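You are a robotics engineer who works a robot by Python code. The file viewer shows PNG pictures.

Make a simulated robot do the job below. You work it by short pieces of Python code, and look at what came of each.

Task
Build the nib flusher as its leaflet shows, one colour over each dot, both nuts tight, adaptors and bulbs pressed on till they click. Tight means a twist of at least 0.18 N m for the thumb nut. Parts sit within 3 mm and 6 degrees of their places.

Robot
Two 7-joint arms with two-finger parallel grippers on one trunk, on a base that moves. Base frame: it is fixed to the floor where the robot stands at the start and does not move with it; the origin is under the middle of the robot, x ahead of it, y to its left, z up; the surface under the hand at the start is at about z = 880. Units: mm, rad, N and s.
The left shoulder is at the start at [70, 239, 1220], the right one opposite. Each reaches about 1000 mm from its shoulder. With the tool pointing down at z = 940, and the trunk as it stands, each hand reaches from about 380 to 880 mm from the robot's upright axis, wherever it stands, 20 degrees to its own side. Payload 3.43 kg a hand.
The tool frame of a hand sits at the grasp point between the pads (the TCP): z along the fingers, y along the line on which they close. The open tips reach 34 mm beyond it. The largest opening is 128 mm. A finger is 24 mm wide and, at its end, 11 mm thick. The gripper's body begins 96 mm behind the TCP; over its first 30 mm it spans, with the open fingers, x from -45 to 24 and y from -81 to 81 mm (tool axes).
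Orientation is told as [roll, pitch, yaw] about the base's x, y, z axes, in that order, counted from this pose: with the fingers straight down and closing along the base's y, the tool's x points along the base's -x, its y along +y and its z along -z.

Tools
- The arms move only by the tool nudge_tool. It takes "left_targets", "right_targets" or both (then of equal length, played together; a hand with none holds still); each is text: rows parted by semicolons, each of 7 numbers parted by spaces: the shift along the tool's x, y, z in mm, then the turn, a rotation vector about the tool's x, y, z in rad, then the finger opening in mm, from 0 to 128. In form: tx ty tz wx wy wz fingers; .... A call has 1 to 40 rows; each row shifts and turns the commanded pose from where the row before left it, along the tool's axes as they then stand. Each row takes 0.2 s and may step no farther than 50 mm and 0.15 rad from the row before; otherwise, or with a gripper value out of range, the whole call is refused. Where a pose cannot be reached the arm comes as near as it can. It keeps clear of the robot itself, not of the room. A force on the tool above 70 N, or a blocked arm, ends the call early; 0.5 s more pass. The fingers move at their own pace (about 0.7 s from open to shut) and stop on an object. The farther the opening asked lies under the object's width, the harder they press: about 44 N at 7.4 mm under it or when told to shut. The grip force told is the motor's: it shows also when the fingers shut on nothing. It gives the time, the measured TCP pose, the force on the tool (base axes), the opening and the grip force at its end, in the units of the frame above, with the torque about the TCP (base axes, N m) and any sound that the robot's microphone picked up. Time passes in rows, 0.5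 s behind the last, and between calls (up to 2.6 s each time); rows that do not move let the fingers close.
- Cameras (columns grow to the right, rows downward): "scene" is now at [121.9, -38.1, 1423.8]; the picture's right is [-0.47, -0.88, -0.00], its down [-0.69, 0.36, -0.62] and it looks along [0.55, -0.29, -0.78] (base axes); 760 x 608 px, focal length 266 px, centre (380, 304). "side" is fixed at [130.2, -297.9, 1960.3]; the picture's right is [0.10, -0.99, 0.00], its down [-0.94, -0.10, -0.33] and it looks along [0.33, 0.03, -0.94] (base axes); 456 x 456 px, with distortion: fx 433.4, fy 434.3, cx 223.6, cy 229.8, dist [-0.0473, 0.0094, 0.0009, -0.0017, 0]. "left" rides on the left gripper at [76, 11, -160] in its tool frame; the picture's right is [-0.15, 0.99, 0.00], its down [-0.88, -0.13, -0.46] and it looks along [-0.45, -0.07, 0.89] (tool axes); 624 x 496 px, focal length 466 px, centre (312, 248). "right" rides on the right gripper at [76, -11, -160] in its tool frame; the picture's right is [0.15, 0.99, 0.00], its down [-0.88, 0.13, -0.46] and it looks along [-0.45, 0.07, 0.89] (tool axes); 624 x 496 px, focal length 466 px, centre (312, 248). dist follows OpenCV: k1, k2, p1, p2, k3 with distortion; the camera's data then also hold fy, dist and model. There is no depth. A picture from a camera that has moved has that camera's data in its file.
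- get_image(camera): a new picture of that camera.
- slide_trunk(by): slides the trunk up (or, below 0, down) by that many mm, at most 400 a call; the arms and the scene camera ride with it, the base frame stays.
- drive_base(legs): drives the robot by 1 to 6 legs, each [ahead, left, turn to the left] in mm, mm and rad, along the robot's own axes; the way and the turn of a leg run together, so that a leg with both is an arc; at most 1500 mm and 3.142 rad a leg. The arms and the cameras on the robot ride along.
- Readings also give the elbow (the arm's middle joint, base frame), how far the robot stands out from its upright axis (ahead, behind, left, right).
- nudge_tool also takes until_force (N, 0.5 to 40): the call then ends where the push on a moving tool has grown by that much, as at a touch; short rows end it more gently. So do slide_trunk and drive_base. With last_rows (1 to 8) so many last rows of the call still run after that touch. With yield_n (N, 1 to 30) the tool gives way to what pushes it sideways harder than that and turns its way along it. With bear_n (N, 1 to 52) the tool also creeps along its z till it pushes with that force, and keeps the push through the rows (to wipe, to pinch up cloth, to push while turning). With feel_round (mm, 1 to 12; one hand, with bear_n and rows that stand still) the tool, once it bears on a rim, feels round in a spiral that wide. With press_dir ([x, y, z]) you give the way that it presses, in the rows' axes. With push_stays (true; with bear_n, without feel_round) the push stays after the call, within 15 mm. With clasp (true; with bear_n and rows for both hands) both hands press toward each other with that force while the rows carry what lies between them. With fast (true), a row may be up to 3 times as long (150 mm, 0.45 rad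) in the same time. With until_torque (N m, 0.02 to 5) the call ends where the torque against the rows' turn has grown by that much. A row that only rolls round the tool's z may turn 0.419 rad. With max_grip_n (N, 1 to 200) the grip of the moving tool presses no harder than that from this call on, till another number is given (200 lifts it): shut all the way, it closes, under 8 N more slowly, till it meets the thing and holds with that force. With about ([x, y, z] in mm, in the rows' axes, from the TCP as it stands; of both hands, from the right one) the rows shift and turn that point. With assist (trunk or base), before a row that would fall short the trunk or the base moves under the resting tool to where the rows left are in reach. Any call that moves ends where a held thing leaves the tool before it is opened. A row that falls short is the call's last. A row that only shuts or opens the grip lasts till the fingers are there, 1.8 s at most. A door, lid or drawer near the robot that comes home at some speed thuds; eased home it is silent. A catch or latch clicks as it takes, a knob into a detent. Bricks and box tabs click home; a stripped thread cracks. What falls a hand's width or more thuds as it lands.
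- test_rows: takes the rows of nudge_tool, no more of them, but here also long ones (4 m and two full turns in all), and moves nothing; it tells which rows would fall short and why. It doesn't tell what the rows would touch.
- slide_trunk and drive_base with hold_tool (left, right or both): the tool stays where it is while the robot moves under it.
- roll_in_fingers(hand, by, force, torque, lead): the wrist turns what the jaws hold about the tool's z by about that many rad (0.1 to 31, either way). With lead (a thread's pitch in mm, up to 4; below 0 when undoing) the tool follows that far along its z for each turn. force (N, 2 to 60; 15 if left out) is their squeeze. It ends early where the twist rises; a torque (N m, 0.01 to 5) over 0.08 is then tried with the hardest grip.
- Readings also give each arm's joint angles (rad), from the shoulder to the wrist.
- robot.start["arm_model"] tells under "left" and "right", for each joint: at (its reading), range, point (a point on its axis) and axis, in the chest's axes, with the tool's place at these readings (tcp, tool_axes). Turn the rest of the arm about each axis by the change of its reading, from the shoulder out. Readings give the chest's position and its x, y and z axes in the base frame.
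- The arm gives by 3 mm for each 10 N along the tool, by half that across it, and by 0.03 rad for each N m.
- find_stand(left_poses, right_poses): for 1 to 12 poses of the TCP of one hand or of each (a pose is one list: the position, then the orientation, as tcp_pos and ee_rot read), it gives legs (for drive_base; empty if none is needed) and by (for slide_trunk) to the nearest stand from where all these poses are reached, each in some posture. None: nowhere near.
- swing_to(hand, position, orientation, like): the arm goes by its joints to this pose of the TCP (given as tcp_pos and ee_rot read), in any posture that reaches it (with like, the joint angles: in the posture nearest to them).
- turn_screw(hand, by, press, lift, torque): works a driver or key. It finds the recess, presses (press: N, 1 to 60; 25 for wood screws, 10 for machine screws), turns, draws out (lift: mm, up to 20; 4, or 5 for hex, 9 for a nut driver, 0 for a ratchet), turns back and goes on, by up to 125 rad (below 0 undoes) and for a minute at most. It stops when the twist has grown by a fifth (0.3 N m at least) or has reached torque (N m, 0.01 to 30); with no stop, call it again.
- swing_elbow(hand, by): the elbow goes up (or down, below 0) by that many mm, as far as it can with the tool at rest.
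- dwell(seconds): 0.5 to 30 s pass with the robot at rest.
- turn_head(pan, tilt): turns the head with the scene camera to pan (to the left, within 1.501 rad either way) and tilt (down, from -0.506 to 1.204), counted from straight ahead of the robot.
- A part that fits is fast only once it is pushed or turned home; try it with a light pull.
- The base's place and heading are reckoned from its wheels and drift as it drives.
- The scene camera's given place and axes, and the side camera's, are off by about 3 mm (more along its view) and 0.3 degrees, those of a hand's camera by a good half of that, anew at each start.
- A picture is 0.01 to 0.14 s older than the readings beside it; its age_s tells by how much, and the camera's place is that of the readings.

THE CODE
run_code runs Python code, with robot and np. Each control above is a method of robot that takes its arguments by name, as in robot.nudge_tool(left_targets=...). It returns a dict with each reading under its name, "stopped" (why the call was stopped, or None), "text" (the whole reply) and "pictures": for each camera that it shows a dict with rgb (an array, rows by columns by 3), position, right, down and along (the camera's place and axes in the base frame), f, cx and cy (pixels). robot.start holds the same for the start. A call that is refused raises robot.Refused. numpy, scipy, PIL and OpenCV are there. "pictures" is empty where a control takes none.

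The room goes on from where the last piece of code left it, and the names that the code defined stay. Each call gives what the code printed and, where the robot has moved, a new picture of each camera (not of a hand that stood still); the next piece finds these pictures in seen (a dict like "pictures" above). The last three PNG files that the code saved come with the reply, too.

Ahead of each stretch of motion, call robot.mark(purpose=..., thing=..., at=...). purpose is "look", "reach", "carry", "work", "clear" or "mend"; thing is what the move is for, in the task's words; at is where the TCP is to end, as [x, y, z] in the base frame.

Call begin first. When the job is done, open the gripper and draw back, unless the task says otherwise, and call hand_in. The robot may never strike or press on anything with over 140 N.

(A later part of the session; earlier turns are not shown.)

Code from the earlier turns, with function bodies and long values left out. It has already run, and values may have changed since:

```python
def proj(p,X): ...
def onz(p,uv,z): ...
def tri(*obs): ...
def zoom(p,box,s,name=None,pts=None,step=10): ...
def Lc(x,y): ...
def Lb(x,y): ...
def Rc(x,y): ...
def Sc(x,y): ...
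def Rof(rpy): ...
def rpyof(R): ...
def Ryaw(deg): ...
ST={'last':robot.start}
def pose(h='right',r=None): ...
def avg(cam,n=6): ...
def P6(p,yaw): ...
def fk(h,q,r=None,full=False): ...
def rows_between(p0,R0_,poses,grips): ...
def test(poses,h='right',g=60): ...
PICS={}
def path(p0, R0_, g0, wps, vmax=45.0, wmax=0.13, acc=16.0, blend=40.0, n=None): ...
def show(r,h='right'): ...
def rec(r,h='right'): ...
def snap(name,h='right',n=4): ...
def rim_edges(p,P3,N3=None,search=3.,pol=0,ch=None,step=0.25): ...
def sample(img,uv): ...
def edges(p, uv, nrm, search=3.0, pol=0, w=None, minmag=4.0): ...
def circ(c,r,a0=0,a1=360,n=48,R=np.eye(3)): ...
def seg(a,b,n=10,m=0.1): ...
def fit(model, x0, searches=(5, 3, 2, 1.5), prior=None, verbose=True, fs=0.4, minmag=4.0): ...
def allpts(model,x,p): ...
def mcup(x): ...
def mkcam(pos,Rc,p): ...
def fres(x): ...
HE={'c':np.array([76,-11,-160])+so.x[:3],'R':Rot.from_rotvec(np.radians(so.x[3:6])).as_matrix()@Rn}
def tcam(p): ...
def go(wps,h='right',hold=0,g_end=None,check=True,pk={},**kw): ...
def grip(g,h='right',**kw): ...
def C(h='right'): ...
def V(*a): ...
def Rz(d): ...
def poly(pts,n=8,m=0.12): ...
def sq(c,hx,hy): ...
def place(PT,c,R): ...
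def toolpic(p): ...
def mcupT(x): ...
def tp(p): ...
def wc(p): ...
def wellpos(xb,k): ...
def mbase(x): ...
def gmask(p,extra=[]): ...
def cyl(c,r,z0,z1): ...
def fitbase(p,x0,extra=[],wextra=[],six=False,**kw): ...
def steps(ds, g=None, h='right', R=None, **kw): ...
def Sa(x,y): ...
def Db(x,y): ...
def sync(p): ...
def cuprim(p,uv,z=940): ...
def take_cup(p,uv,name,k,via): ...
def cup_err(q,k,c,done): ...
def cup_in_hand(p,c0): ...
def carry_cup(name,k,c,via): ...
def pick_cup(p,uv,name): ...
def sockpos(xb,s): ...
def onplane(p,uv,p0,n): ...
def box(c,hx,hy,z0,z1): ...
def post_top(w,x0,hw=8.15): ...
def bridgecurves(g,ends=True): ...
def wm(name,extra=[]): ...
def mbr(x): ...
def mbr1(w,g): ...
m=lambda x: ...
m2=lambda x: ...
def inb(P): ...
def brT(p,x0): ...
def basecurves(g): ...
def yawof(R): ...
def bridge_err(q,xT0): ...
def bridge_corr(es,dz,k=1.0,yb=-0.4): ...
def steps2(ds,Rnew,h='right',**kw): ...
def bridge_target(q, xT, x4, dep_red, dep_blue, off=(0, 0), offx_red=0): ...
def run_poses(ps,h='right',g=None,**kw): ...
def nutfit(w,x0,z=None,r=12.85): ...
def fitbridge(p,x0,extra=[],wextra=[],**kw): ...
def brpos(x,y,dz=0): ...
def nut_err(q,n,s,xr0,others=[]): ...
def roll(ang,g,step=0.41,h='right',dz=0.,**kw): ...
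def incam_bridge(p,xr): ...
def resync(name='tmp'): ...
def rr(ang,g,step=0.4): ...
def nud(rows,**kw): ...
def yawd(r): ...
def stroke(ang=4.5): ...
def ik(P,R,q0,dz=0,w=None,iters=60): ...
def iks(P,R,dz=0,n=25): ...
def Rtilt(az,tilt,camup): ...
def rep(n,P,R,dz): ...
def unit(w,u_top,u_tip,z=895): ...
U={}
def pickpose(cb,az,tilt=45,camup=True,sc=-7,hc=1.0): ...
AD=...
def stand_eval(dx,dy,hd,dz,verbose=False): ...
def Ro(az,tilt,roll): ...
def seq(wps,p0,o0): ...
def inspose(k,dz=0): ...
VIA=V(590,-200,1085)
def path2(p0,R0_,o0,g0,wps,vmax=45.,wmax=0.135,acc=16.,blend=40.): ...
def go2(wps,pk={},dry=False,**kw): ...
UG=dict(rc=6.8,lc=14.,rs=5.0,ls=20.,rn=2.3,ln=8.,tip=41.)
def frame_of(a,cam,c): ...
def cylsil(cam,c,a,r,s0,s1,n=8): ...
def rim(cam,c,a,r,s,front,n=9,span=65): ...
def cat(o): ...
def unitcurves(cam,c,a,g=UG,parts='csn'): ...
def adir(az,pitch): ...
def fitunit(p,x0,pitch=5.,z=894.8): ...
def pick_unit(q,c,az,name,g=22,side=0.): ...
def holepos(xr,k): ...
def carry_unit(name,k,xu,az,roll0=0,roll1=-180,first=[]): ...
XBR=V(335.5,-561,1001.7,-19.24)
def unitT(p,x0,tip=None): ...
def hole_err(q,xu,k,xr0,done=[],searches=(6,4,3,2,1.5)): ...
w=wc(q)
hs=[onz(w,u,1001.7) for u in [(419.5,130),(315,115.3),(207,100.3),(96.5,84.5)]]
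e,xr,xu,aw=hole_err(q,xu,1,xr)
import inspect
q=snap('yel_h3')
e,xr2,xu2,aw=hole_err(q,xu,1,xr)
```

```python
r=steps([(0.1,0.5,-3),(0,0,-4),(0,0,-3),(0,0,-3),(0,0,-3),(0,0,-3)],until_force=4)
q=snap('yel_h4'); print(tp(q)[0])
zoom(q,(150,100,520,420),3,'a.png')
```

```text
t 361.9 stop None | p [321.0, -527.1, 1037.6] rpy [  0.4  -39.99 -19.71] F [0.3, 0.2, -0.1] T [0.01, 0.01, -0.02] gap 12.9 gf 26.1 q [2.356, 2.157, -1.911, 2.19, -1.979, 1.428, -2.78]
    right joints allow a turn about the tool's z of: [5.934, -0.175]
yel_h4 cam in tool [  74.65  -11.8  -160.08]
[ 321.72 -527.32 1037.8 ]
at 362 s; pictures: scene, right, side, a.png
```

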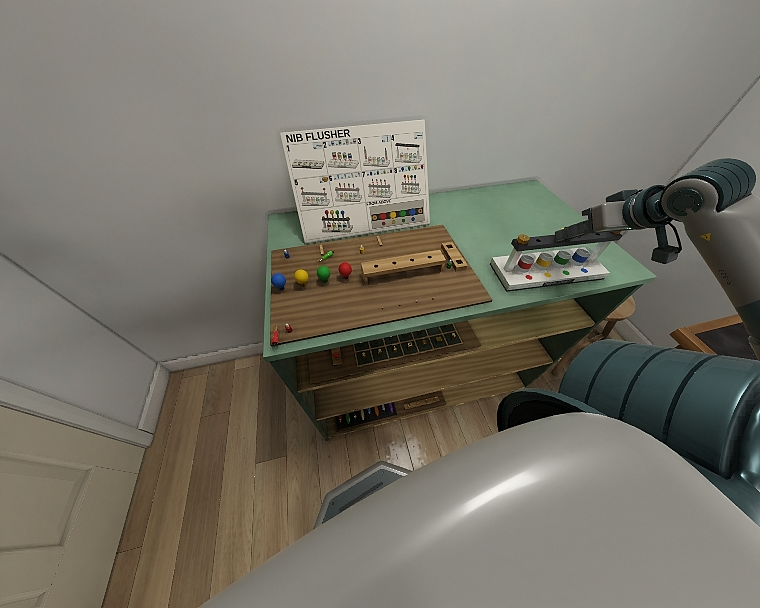

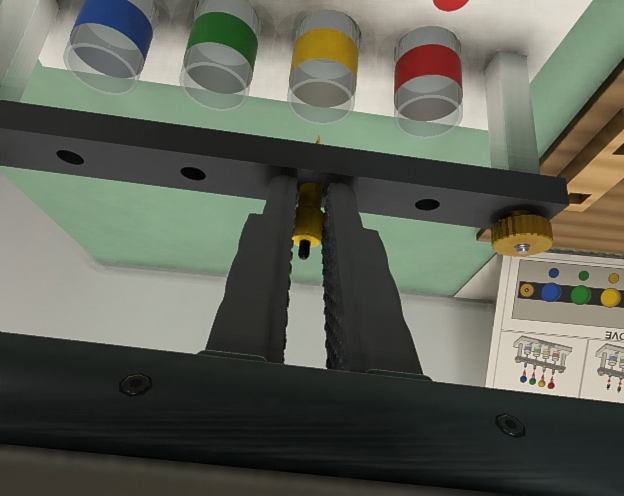

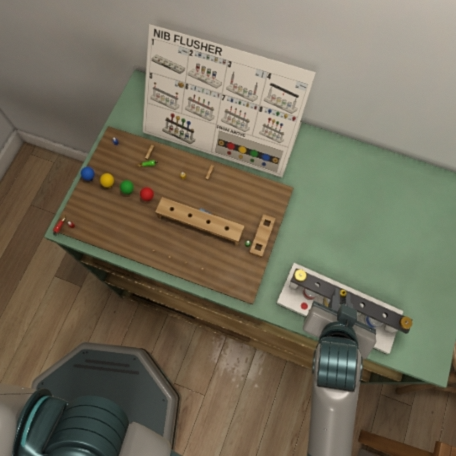

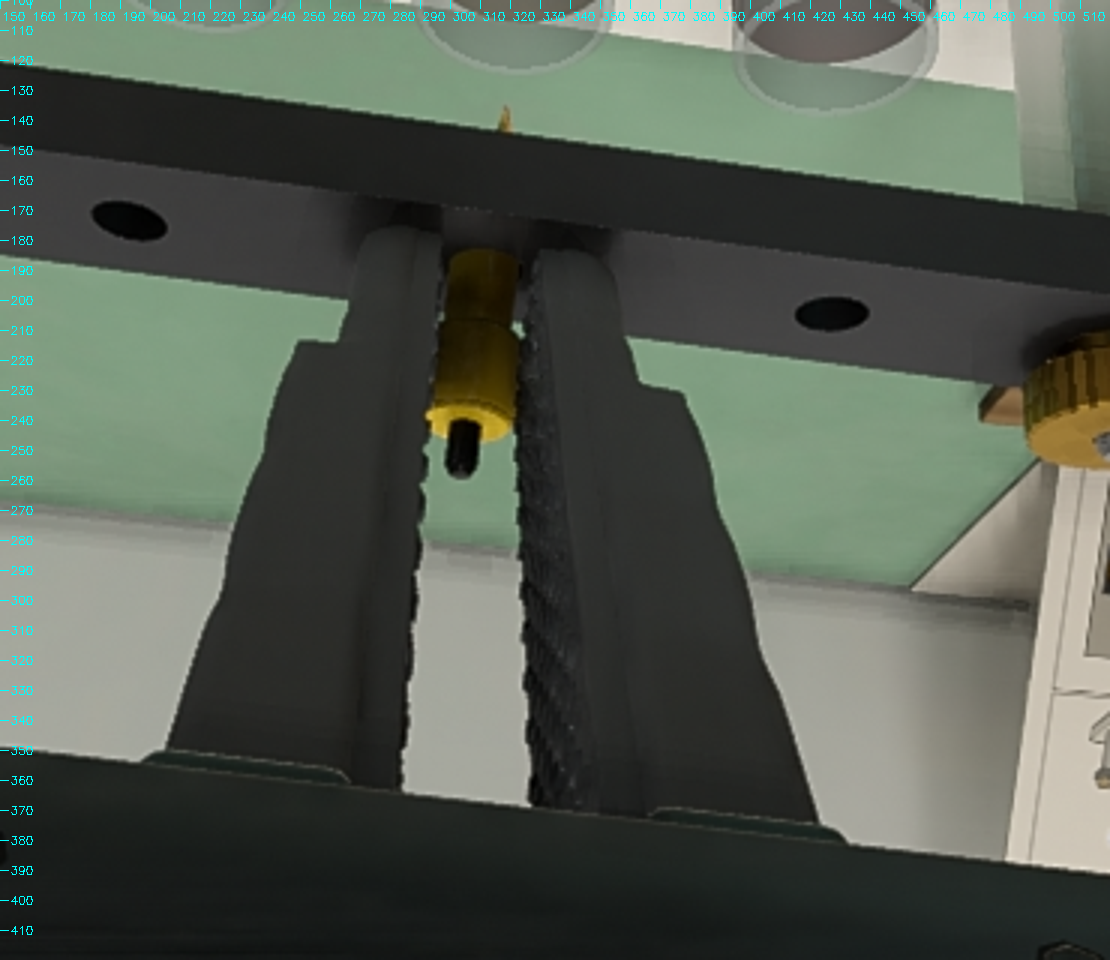

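```python
robot.mark(purpose='clear',thing='yellow nib unit',at=(C()+V(-20,7,45)).tolist())
r=grip(24); print(r['text'][-300:])
q=snap('yel_h5'); print(tp(q)[0])
zoom(q,(150,60,520,380),3,'a.png')
```

```text
t 362.5 stop None | p [321.2, -526.9, 1037.6] rpy [  0.34 -39.65 -19.82] F [0.0, -0.4, -0.2] T [0.01, -0.03, 0.0] gap 23.8 gf 0.1 q [2.356, 2.155, -1.911, 2.19, -1.979, 1.428, -2.78]
    right joints allow a turn about the tool's z of: [5.934, -0.175]
.934, -0.175]
trunk travel left (down, up): [-699.0, 241.0]
robot x, y, heading: [-50.4, 143.9, -0.005]
stands out: [455.0, 299.0, 726.0, 722.0]
chest position: [-47.5, 148.2, 1216.2]
chest axes: [[1.0, -0.0009, -0.0014], [0.0009, 1.0, 0.0002], [0.0014, -0.0002, 1.0]]
head pan, tilt: [-0.485, 0.895]
yel_h5 cam in tool [  75.46  -12.29 -159.76]
[ 321.85 -527.08 1037.82]
at 363 s; pictures: scene, right, side, a.png
```

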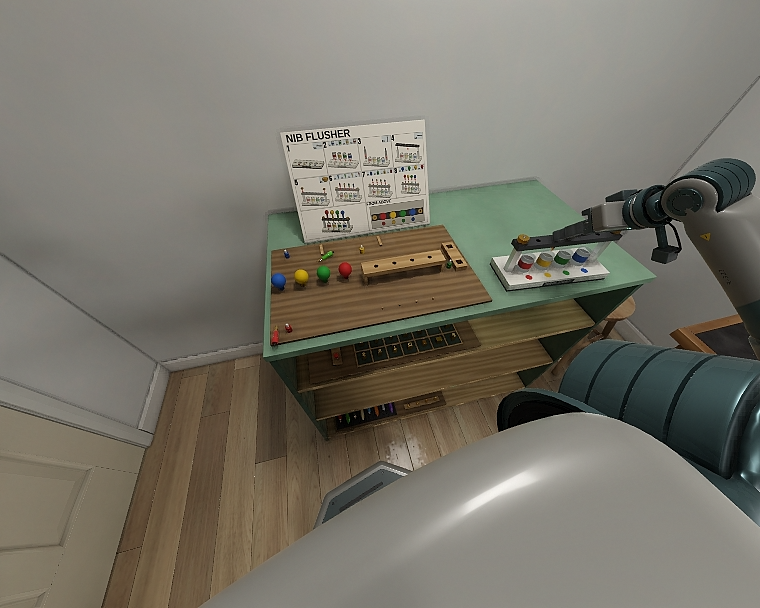

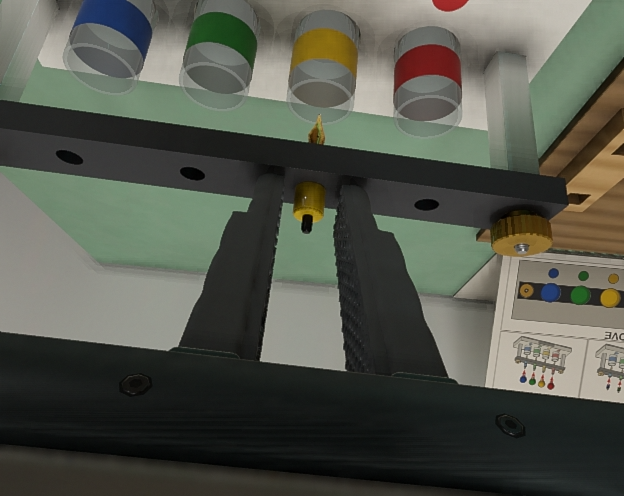

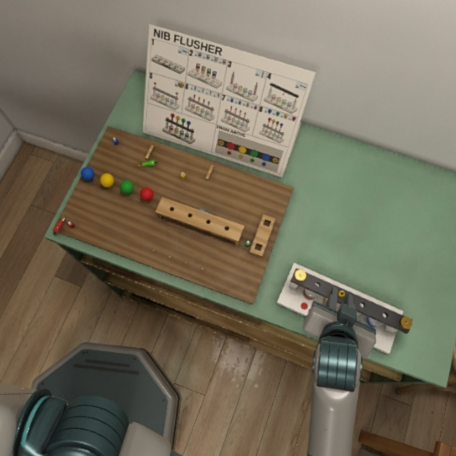

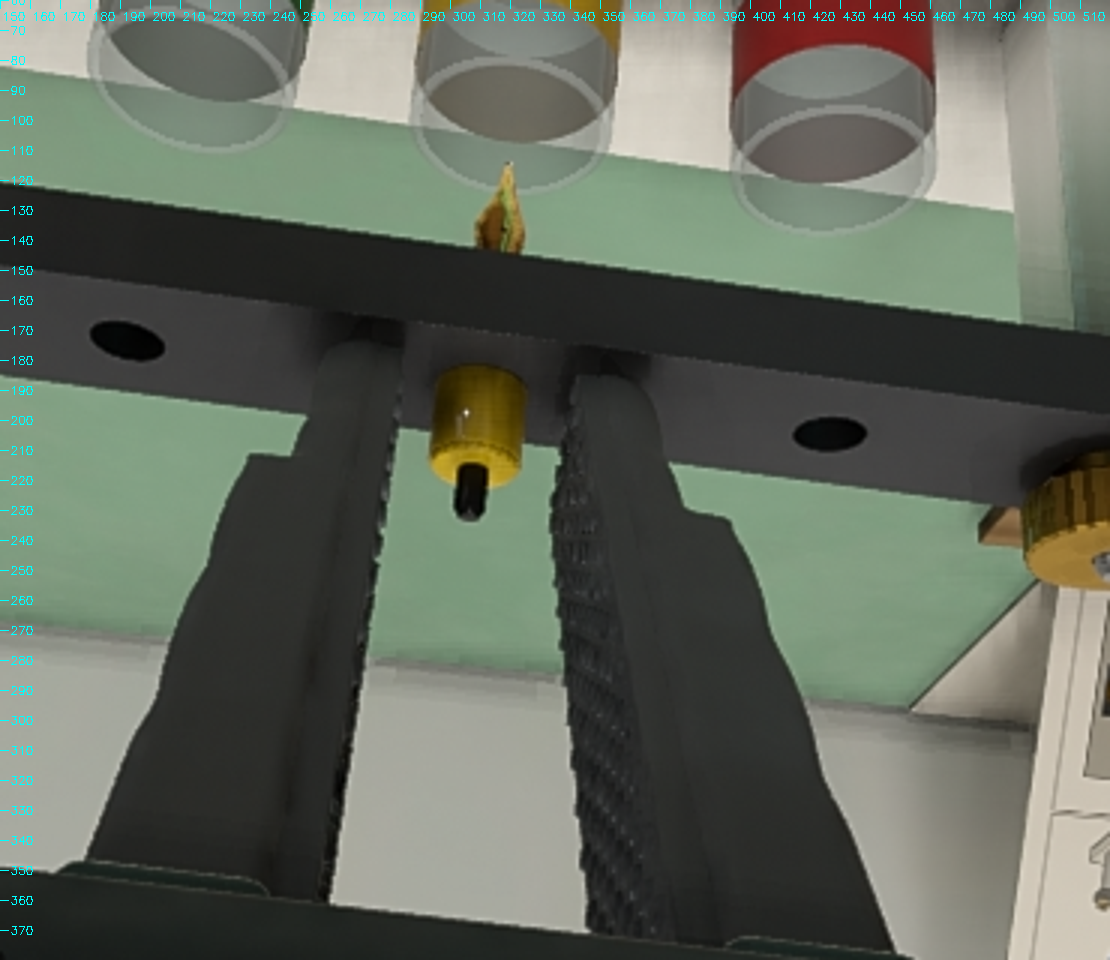

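```python
q=snap('yel_h5',n=8)
zoom(q,(285,100,345,160),14,'a.png',step=5)
print(list(PICS.keys()))
print(U,AD)
```

```text
yel_h5 cam in tool [  75.46  -12.29 -159.76]
['R0', 'c1a', 'c1b', 'c1c', 'c1d', 'c1d2', 'c1e', 'c1f', 'c1g', 'c2a', 'blue cupb', 'blue cupc', 'blue2b', 'blue_d', 'c3a', 'green cupb', 'green cupc', 'green_d', 'c4a', 'yellow cupb', 'yellow cupc', 'yellow_d', 'p1a', 'p1b', 'p1c', 'p1d', 'p1e', 'p2a', 'p2b', 'p2c', 'p2d', 'b1a', 'b1b', 'b1c', 'b1d', 'b1e', 'b1f', 'b1g', 'b1h', 'b1i', 'b1j', 'b1k', 'b1l', 'b1m', 'n1a', 'n1b', 'n1c', 'n1d', 'n1e', 'n1f', 'n1g', 'n1h', 'n1i', 'n1j', 'n1k', 'n1l', 'n2a', 'n2b', 'n2c', 'n2d', 'n2e', 'n2f', 'n2g', 'n2h', 'n2i', 'n2j', 'n2k', 'dr', 'u1a', 'u1b', 'u1c', 'yellow nib unit_h', 'u1e', 'yel_h3', 'yel_h4', 'yel_h5']
{'yellow': (array([519.21,  36.68, 895.  ]), np.float64(-13.484371851357876)), 'red': (array([469.69, 176.19, 895.  ]), np.float64(-19.066442060762316)), 'green': (array([679.53, -35.7 , 895.  ]), np.float64(104.14326465489619)), 'blue': (array([ 551.81, -197.52,  895.  ]), np.float64(-101.73425038158382))} {'red': array([479.06, 140.76, 906.  ]), 'green': array([ 475.7, -324.6,  906. ]), 'yellow': array([ 649.16, -133.19,  906.  ]), 'blue': array([735.81,  70.42, 906.  ])}
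at 363 s; pictures: a.png
```

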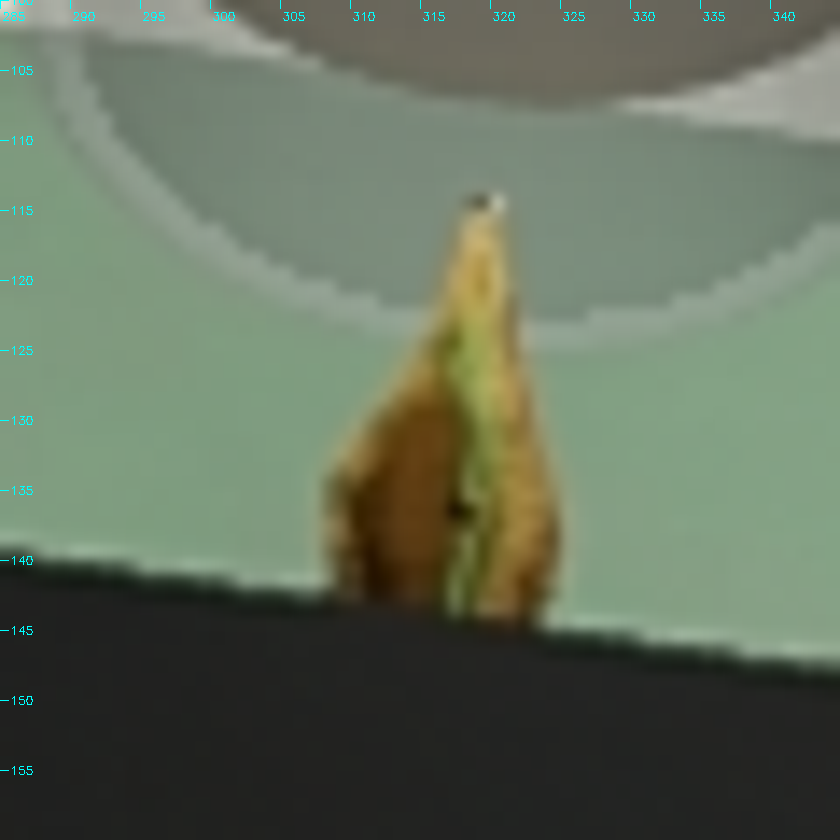

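```python
sync(q)
cb,az=U['red']; P,R=pickpose(cb+V(0.5,2.5,0),az)
o0=ST['o']; o1=(az,45,0); mid=tuple((V(*o0)+V(*o1))/2)
wps=[(C()+V(-12,4,30),o0,24),(C()+V(0,0,70),o0,24),(VIA+V(0,0,15),mid,24),(P+V(0,0,90),o1,22),(P+V(0,0,30),o1,22)]
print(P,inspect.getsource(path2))
go2(wps,pk=dict(acc=13),dry=True)
```

```text
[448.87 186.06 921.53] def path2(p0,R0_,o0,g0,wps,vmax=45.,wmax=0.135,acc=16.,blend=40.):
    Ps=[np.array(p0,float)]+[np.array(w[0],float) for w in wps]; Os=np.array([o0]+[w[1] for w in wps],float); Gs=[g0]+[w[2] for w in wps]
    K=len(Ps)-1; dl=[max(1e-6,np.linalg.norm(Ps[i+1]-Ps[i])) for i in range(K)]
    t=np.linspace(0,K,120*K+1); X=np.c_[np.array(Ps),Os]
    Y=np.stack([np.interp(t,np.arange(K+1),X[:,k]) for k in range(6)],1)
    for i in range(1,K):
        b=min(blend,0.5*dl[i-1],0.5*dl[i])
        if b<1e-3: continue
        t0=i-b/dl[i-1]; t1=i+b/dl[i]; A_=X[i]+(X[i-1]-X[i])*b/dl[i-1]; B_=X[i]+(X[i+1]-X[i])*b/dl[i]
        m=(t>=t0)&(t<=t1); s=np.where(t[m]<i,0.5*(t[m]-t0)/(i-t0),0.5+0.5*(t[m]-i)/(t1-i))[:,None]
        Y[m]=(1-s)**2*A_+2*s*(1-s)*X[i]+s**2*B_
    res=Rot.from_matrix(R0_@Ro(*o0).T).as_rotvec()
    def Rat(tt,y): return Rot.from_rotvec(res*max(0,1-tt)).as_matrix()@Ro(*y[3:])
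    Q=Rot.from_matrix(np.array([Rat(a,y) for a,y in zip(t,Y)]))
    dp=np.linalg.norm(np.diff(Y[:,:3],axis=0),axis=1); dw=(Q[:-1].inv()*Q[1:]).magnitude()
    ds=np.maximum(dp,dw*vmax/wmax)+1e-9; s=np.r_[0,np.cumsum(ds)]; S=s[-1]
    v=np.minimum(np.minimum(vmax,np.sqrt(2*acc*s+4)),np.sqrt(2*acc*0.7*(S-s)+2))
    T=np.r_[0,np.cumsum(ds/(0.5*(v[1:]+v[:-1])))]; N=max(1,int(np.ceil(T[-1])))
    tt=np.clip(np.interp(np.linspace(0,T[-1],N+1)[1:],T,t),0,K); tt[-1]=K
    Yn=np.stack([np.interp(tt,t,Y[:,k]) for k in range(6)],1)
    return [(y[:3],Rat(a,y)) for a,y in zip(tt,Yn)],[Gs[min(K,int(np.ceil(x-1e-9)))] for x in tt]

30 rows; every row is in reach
at 363 s; pictures: scene, side
```

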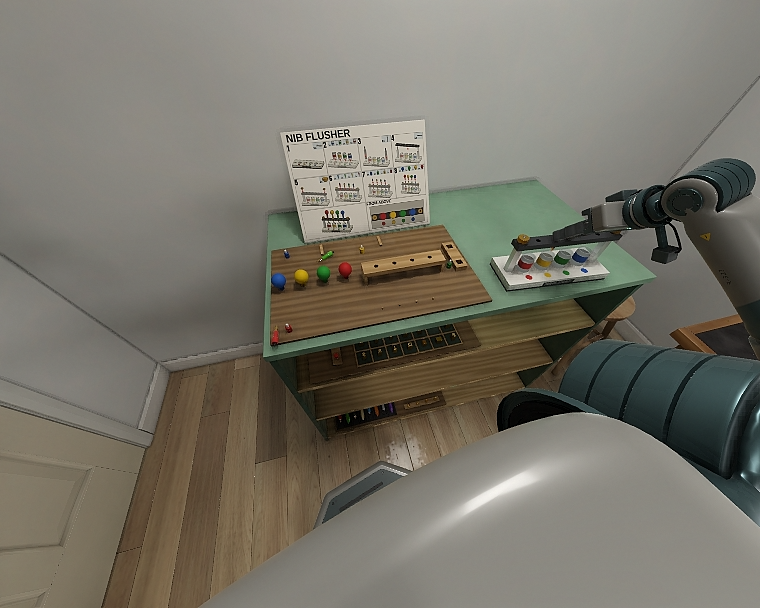

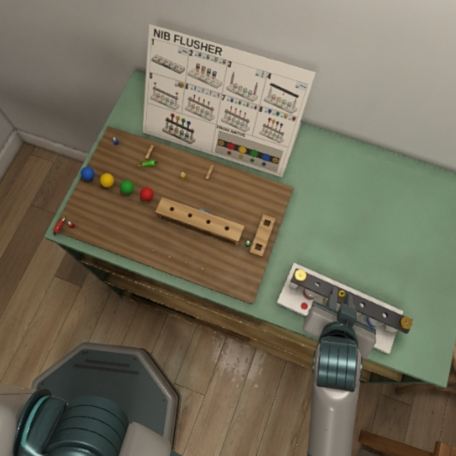

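```python
robot.mark(purpose='reach',thing='red nib unit',at=P.tolist())
wps=[(C()+V(0,0,70),o0,24),(VIA+V(0,0,15),mid,24),(P+V(0,0,95),o1,22),(P+V(0,0,30),o1,22)]
go2(wps,pk=dict(acc=13))
q=snap('u2a'); w=wc(q)
c0=cb+V(0.5,2.5,0)
zoom(q,(200,100,440,300),4,'a.png')
print(proj(w,np.array([c0,c0+42.5*adir(az,5),c0-22*adir(az,5)])))
```

```text
30 rows; every row is in reach
t 369.8 stop None | p [448.9, 185.3, 951.8] rpy [ -0.11  44.75 160.77] F [0.4, 0.6, 0.3] T [0.01, 0.02, -0.02] gap 21.6 gf 0.1 q [1.747, -0.099, -2.012, 2.129, -2.084, 1.759, 2.611]
    right joints allow a turn about the tool's z of: [0.524, -2.793]
u2a cam in tool [  76.28  -10.26 -159.79]
[[298.8  234.23]
 [306.91 163.55]
 [294.13 274.84]]
at 370 s; pictures: scene, right, side, a.png
```

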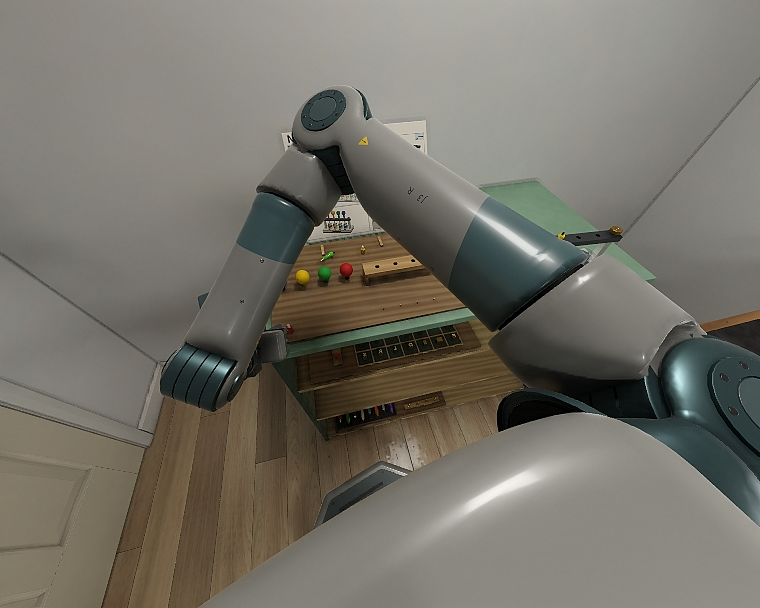

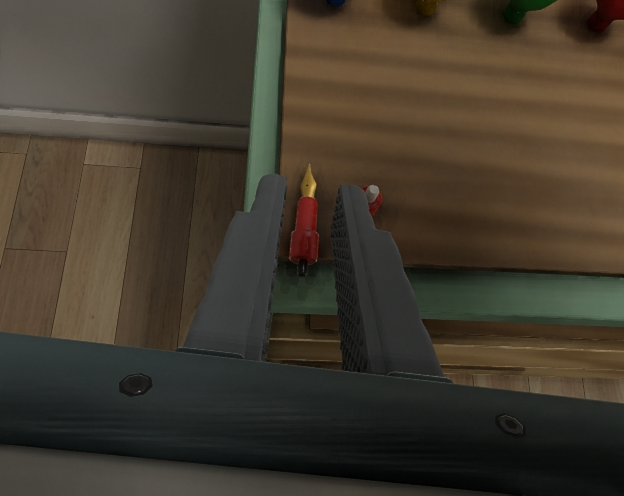

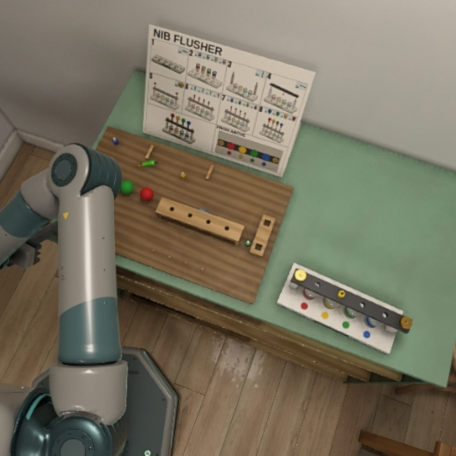

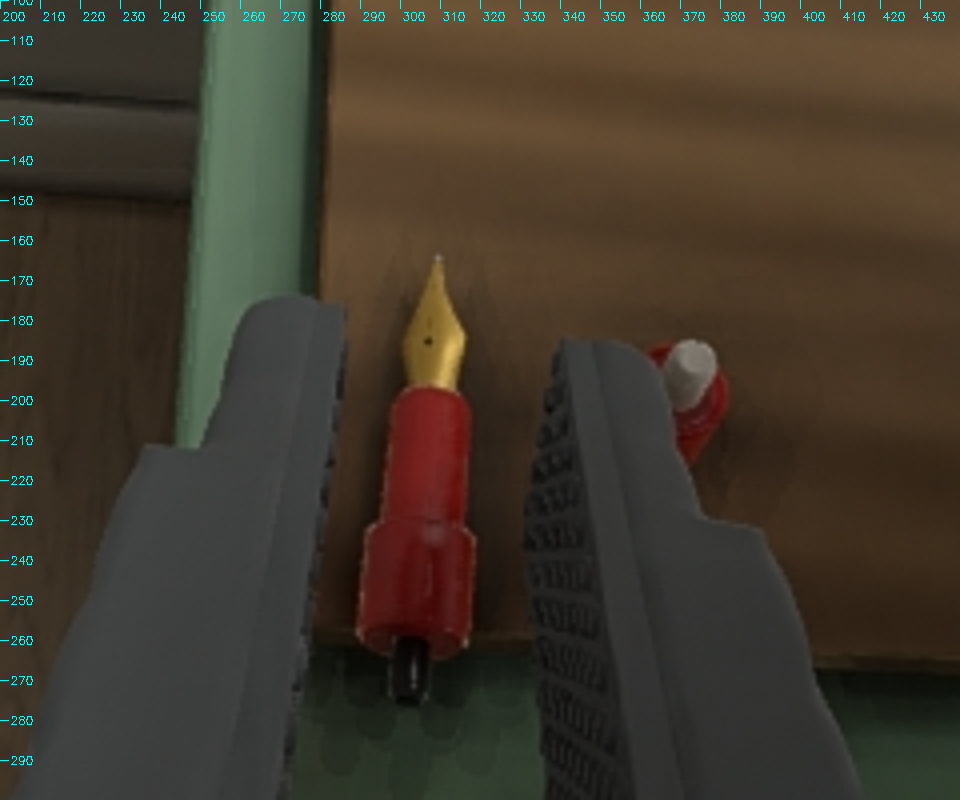

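```python
a_=onz(w,(309.5,164.5),891.2); b_=onz(w,(302,275),896.7); print(a_,b_,np.linalg.norm(a_-b_))
az0=np.degrees(np.arctan2(*(a_-b_)[1::-1])); c0=a_-42.5*adir(az0,5)
c,az=fitunit(q,[c0[0],c0[1],az0]); print(c,az)
zoom(q,(250,140,400,290),6,'a.png',None); zoom(ST['fitpts'][0],(250,140,400,290),6,'a.png',ST['fitpts'][1])
print(onz(w,(373,190),914))
```

```text
[509.44 163.58 891.2 ] [448.66 182.05 896.7 ] 63.767570688716155
fit [468.86 175.76 -18.27] n 57 mad 0.279 sd [0.09 0.06 0.25]
[468.86 175.76 894.8 ] -18.27370296558629
[479.3  140.85 914.  ]
at 370 s; pictures: a.png
```

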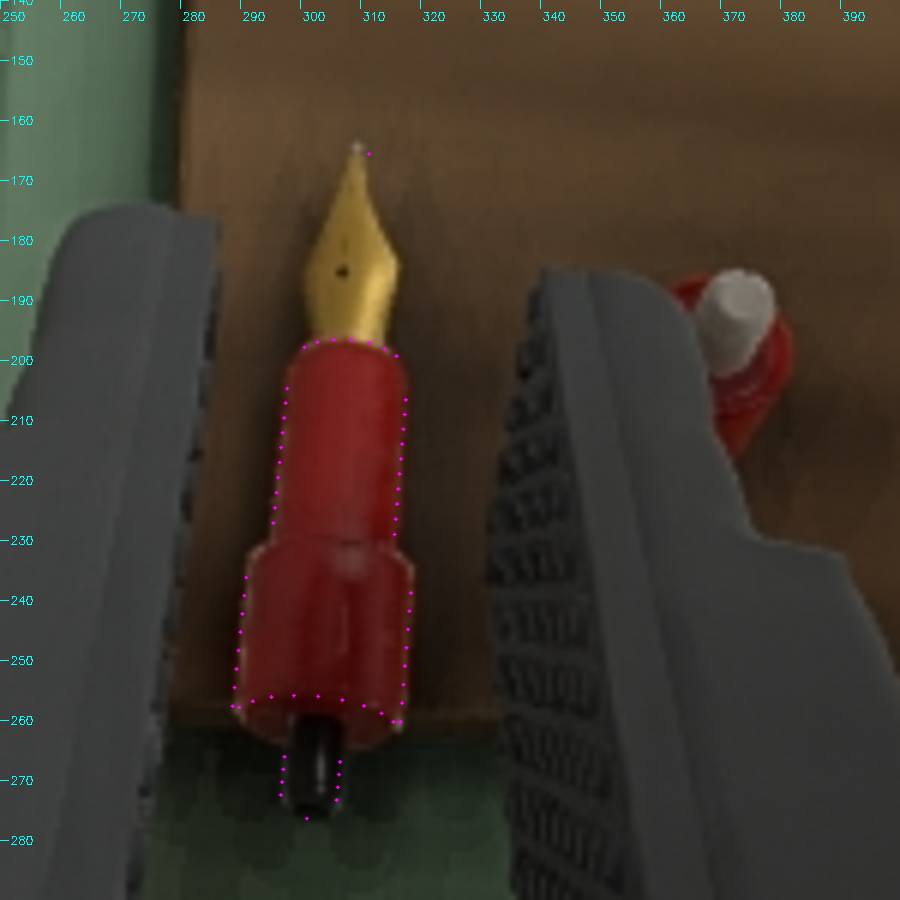

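```python
az=-17.8
r=pick_unit(q,c,az,'red nib unit',g=22)
q=snap('u2b'); print(tp(q)[0],pickpose(c,az,hc=0.8)[0])
zoom(q,(220,120,420,290),5,'a.png')
```

```text
t 371.8 stop None | p [447.8, 183.8, 921.1] rpy [  0.4   45.09 162.38] F [0.8, -0.1, 0.0] T [0.02, 0.01, -0.01] gap 21.6 gf 0.1 q [1.696, -0.11, -2.068, 2.119, -2.152, 1.751, 2.621]
    right joints allow a turn about the tool's z of: [0.524, -2.443]
u2b cam in tool [  76.93  -11.39 -160.6 ]
[448.57 183.28 922.3 ] [447.38 182.65 921.33]
at 372 s; pictures: scene, right, side, a.png
```

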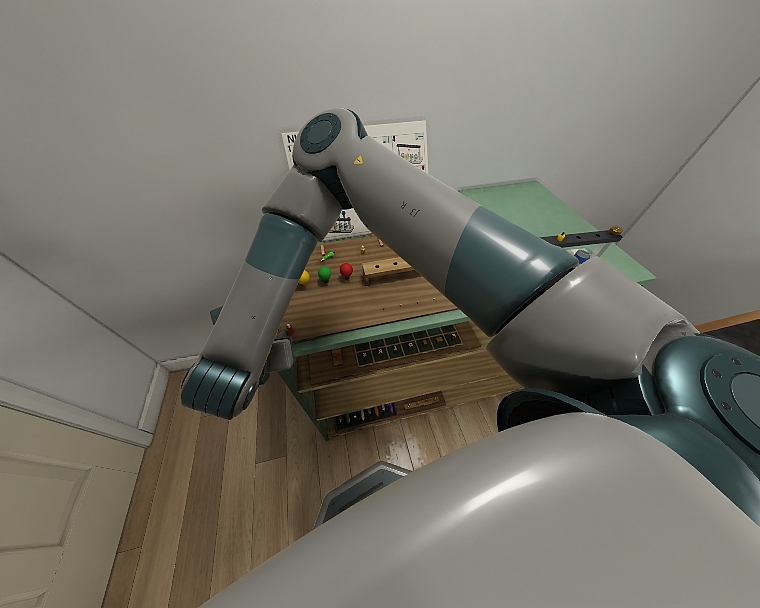

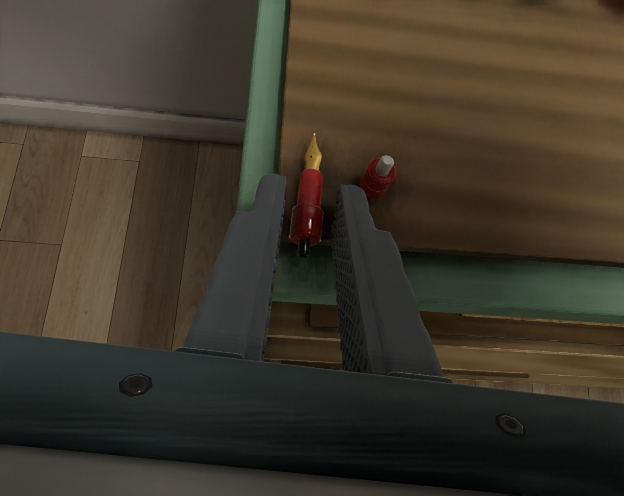

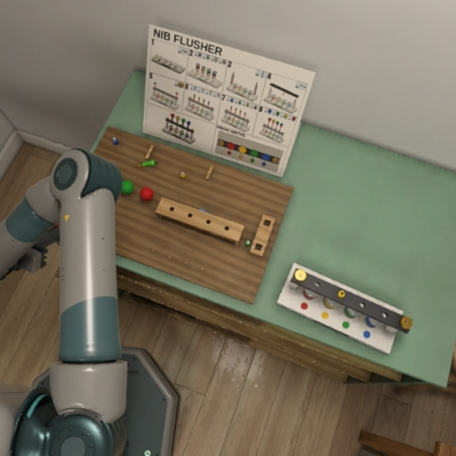

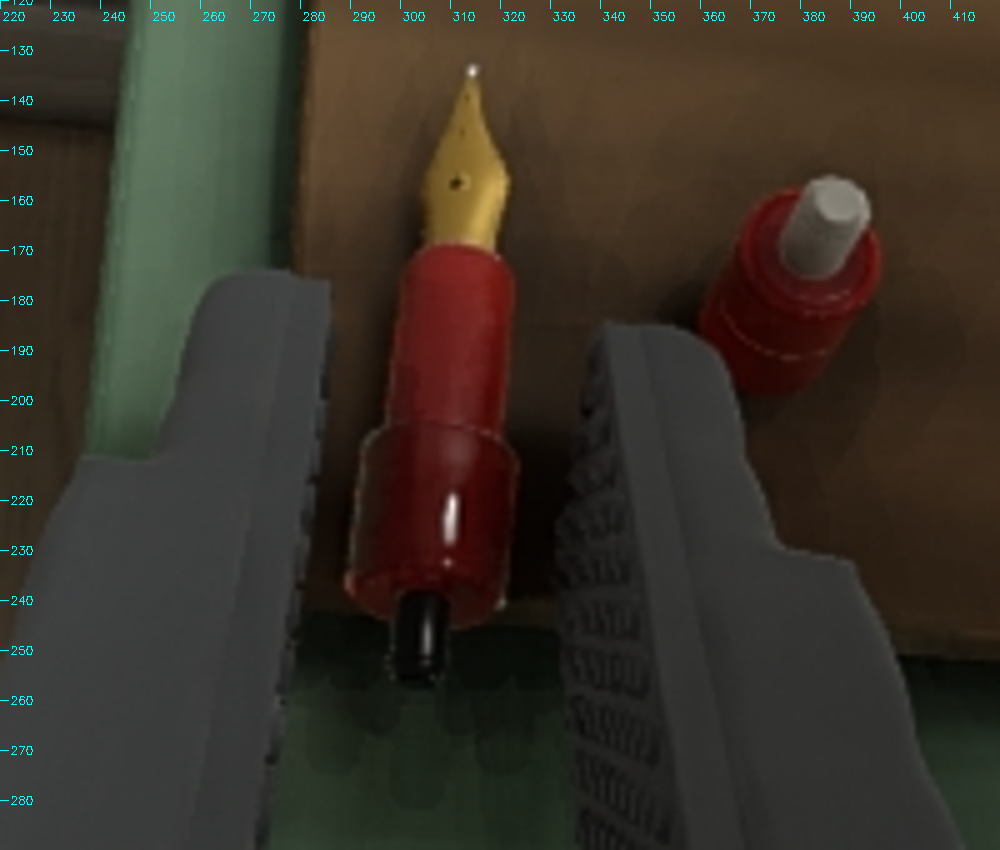

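```python
r=grip(0,max_grip_n=28)
q=snap('u2c'); xu,au=unitT(q,[-4.4,0,33.7,40,0])
zoom(toolpic(q),(220,120,420,290),5,'a.png',ST['upts'])
```

```text
t 372.8 stop None | p [447.6, 183.5, 921.2] rpy [ -0.06  45.09 162.09] F [0.1, 0.9, -0.1] T [0.0, 0.0, -0.01] gap 13.0 gf 26.0 q [1.696, -0.108, -2.068, 2.122, -2.155, 1.751, 2.625]
    right joints allow a turn about the tool's z of: [0.524, -2.443]
u2c cam in tool [  76.87  -10.82 -160.42]
unit in tool (np.int64(33), array([-2.51, -0.16, 34.5 , 39.92,  2.12]))
at 373 s; pictures: scene, right, side, a.png
```

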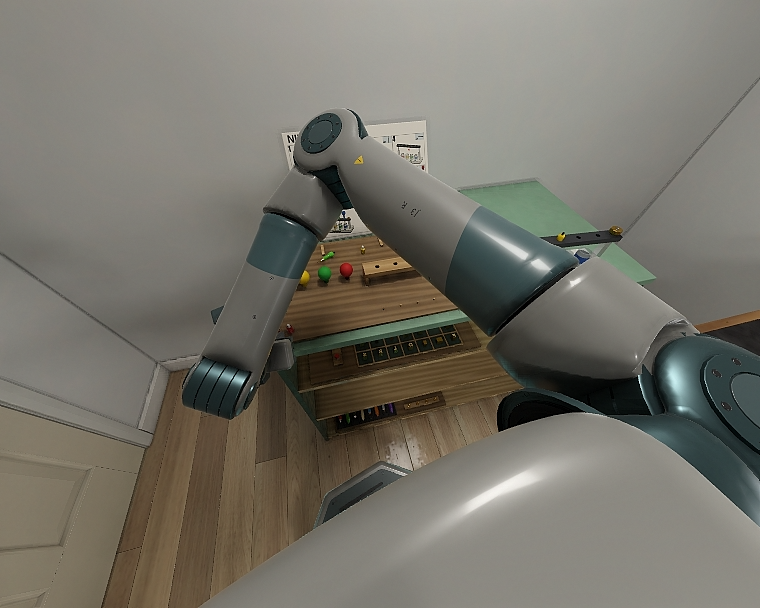

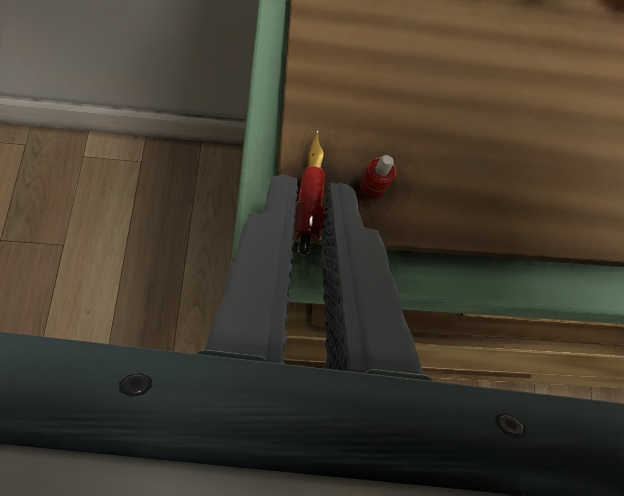

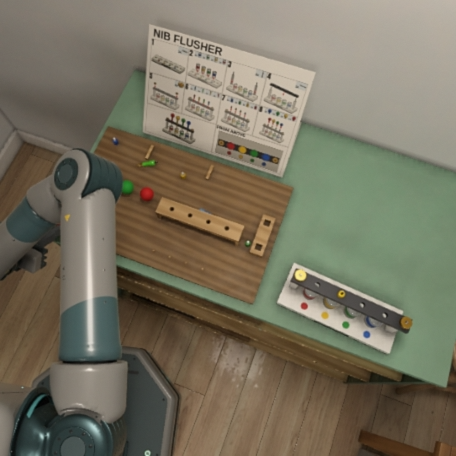

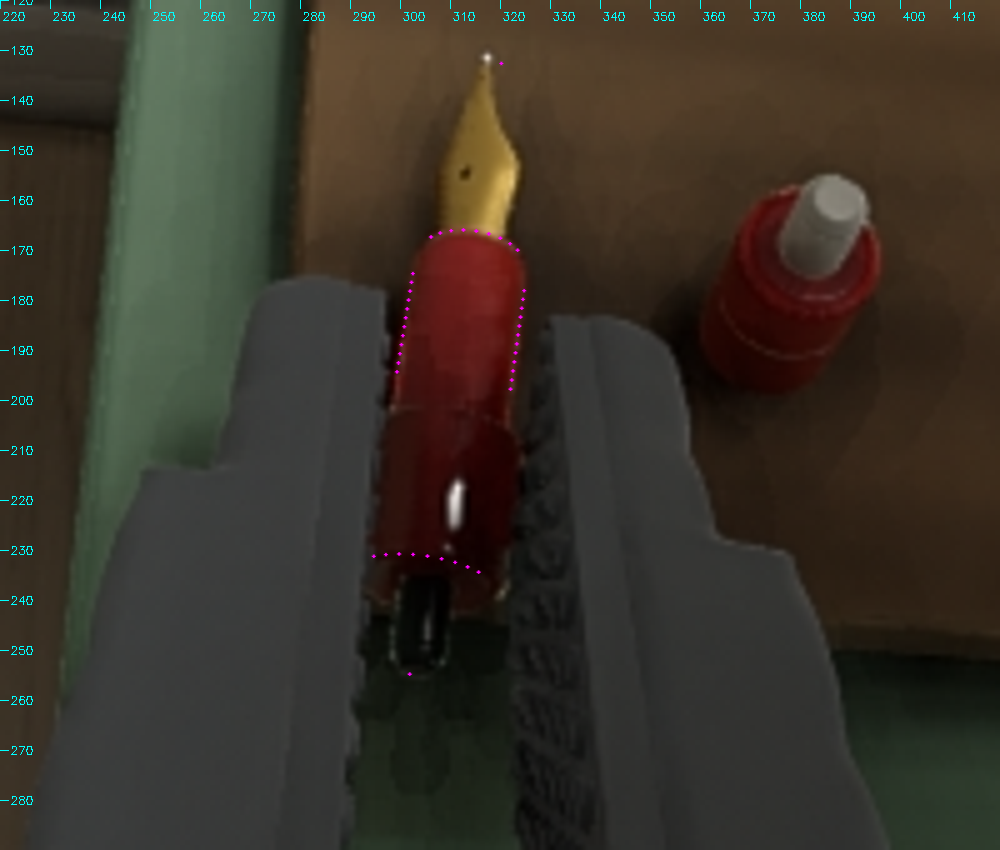

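```python
def facing(p,xu,px,rho=3.4):
    qt=toolpic(p); a=V(np.sin(np.radians(xu[3]))*np.cos(np.radians(xu[4])),np.sin(np.radians(xu[4])),np.cos(np.radians(xu[3]))*np.cos(np.radians(xu[4])))
    n=V(np.cos(np.radians(xu[3])),0,-np.sin(np.radians(xu[3]))); yv=np.cross(a,n)
    from scipy.optimize import least_squares
    f=lambda x:proj(qt,np.array([xu[:3]+x[0]*a+rho*(np.cos(x[1])*n-np.sin(x[1])*yv)]))[0]-np.array(px)
    s=least_squares(f,[28,0]).x; return s[0],np.degrees(s[1]),yv
for x4 in(0,1,2.1):
    print(facing(q,np.r_[xu[0],-0.1,xu[2:4],x4],(313,154.5)))
zoom(PICS['u1c'],(280,120,350,200),12,'a.png',step=5); zoom(q,(280,120,350,200),12,'b.png',step=5)
```

```text
(np.float64(27.224689856977946), np.float64(17.260903663006008), array([-0.,  1.,  0.]))
(np.float64(27.329946276973285), np.float64(25.745054340514205), array([-0.01,  1.  , -0.01]))
(np.float64(27.509144403594814), np.float64(35.89922094017536), array([-0.02,  1.  , -0.03]))
at 373 s; pictures: a.png, b.png
```

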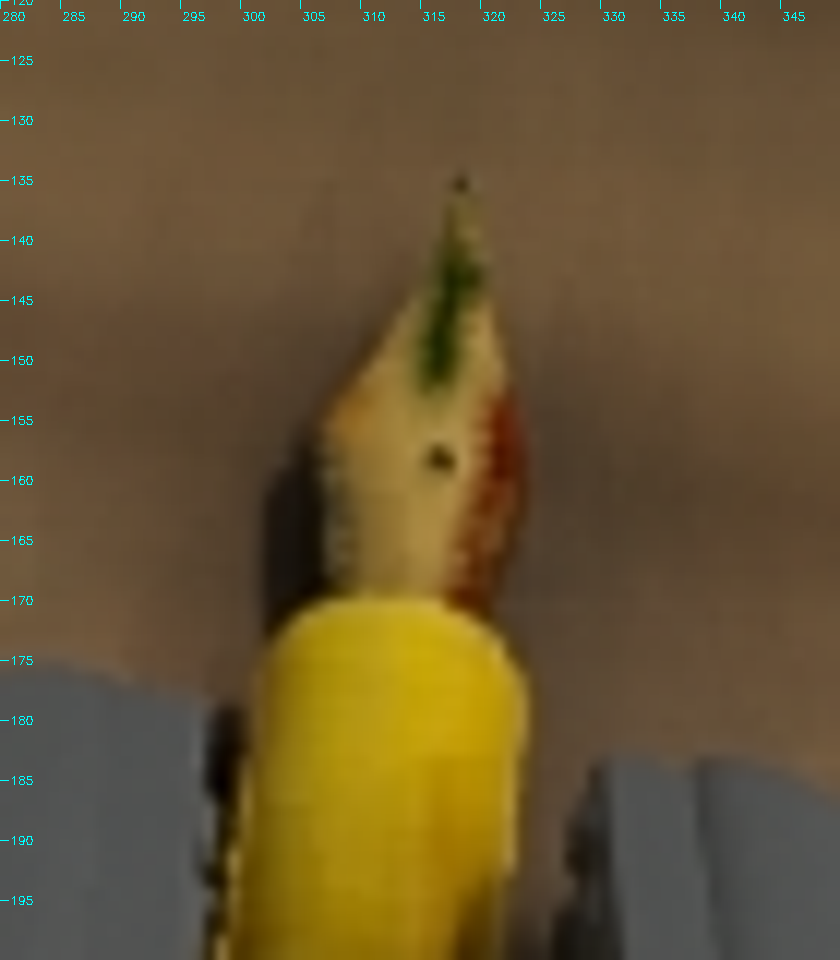

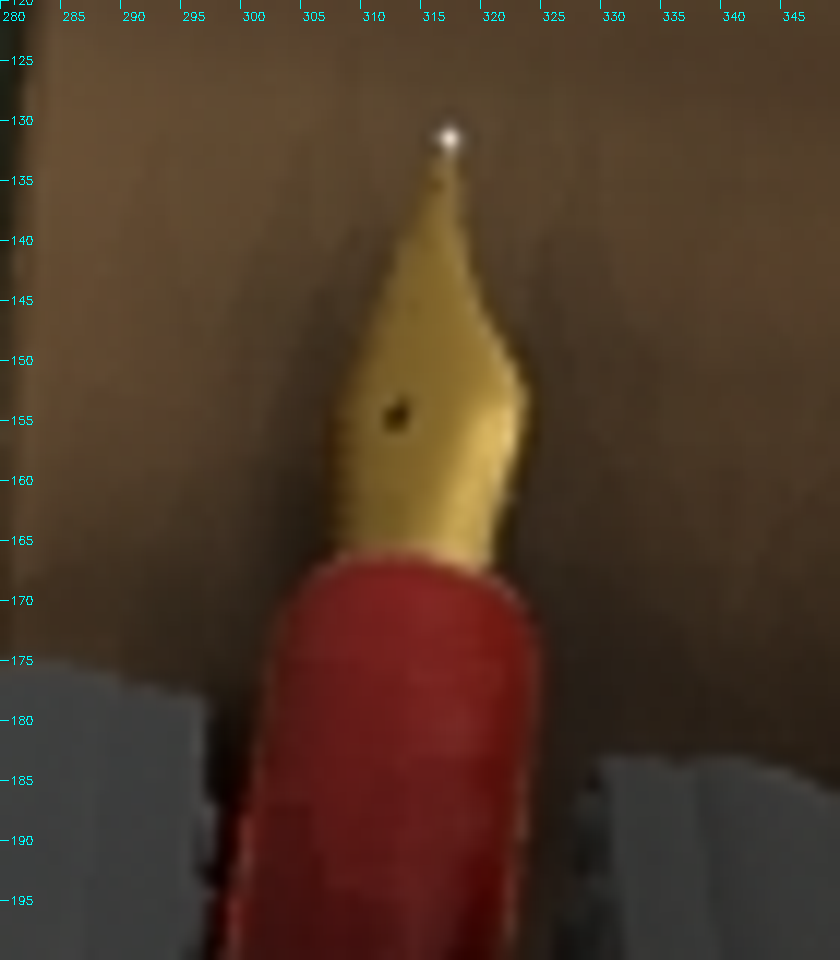

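```python
def carry_unit(name,k,xu,azi=-19.2,roll1=-180,first=[],dry=False,up=100,via=None):
    R=Ro(azi,xu[3],roll1); tg=holepos(XBR,k)+V(0,0,42.5+12)-R@xu[:3]; o1=(azi,xu[3],roll1)
    if not dry: robot.mark(purpose='carry',thing=name,at=(tg-V(0,0,44)).tolist())
    o0=ST['o']; mid=tuple((V(*o0)+V(*o1))/2)
    via=[(VIA+V(0,0,15),mid,0)] if via is None else via
    go2([(C()+V(0,0,up),o0,0)]+first+via+[(tg+V(0,0,42),o1,0),(tg,o1,0)],pk=dict(acc=13),dry=dry)
    if not dry: return snap(name+'_h')
xu[4]=0.5
sync(q); ST['o']=(az,45,0)
q=carry_unit('red nib unit',0,xu,azi=-39)
e,xr,xu,aw=hole_err(q,xu,0,xr2,done=[1])
zoom(ST['fitpts'][0],(150,60,520,380),3,'a.png',ST['fitpts'][1])
```

```text
28 rows; every row is in reach
t 379.5 stop None | p [340.5, -465.9, 1078.8] rpy [ -0.17 -39.76 -39.3 ] F [-0.2, 0.7, -0.2] T [0.04, 0.01, -0.01] gap 12.7 gf 25.5 q [2.379, 1.925, -1.991, 2.405, -2.14, 1.703, -2.087]
    right joints allow a turn about the tool's z of: [5.236, -0.873]
red nib unit_h cam in tool [  75.11  -11.62 -159.52]
unit in tool (np.int64(34), array([-2.58,  0.22, 34.46, 37.92,  0.27]))
fit [ 335.34 -560.23 1000.98  -19.29] n 77 mad 0.088 sd [0.04 0.06 0.04 0.02]
hole - section end [  2.04  -1.95 -32.18] in bridge axes [  2.57  -1.17 -32.18] axis lean deg [ 1.59 -0.56]
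at 379 s; pictures: scene, right, side, a.png
```

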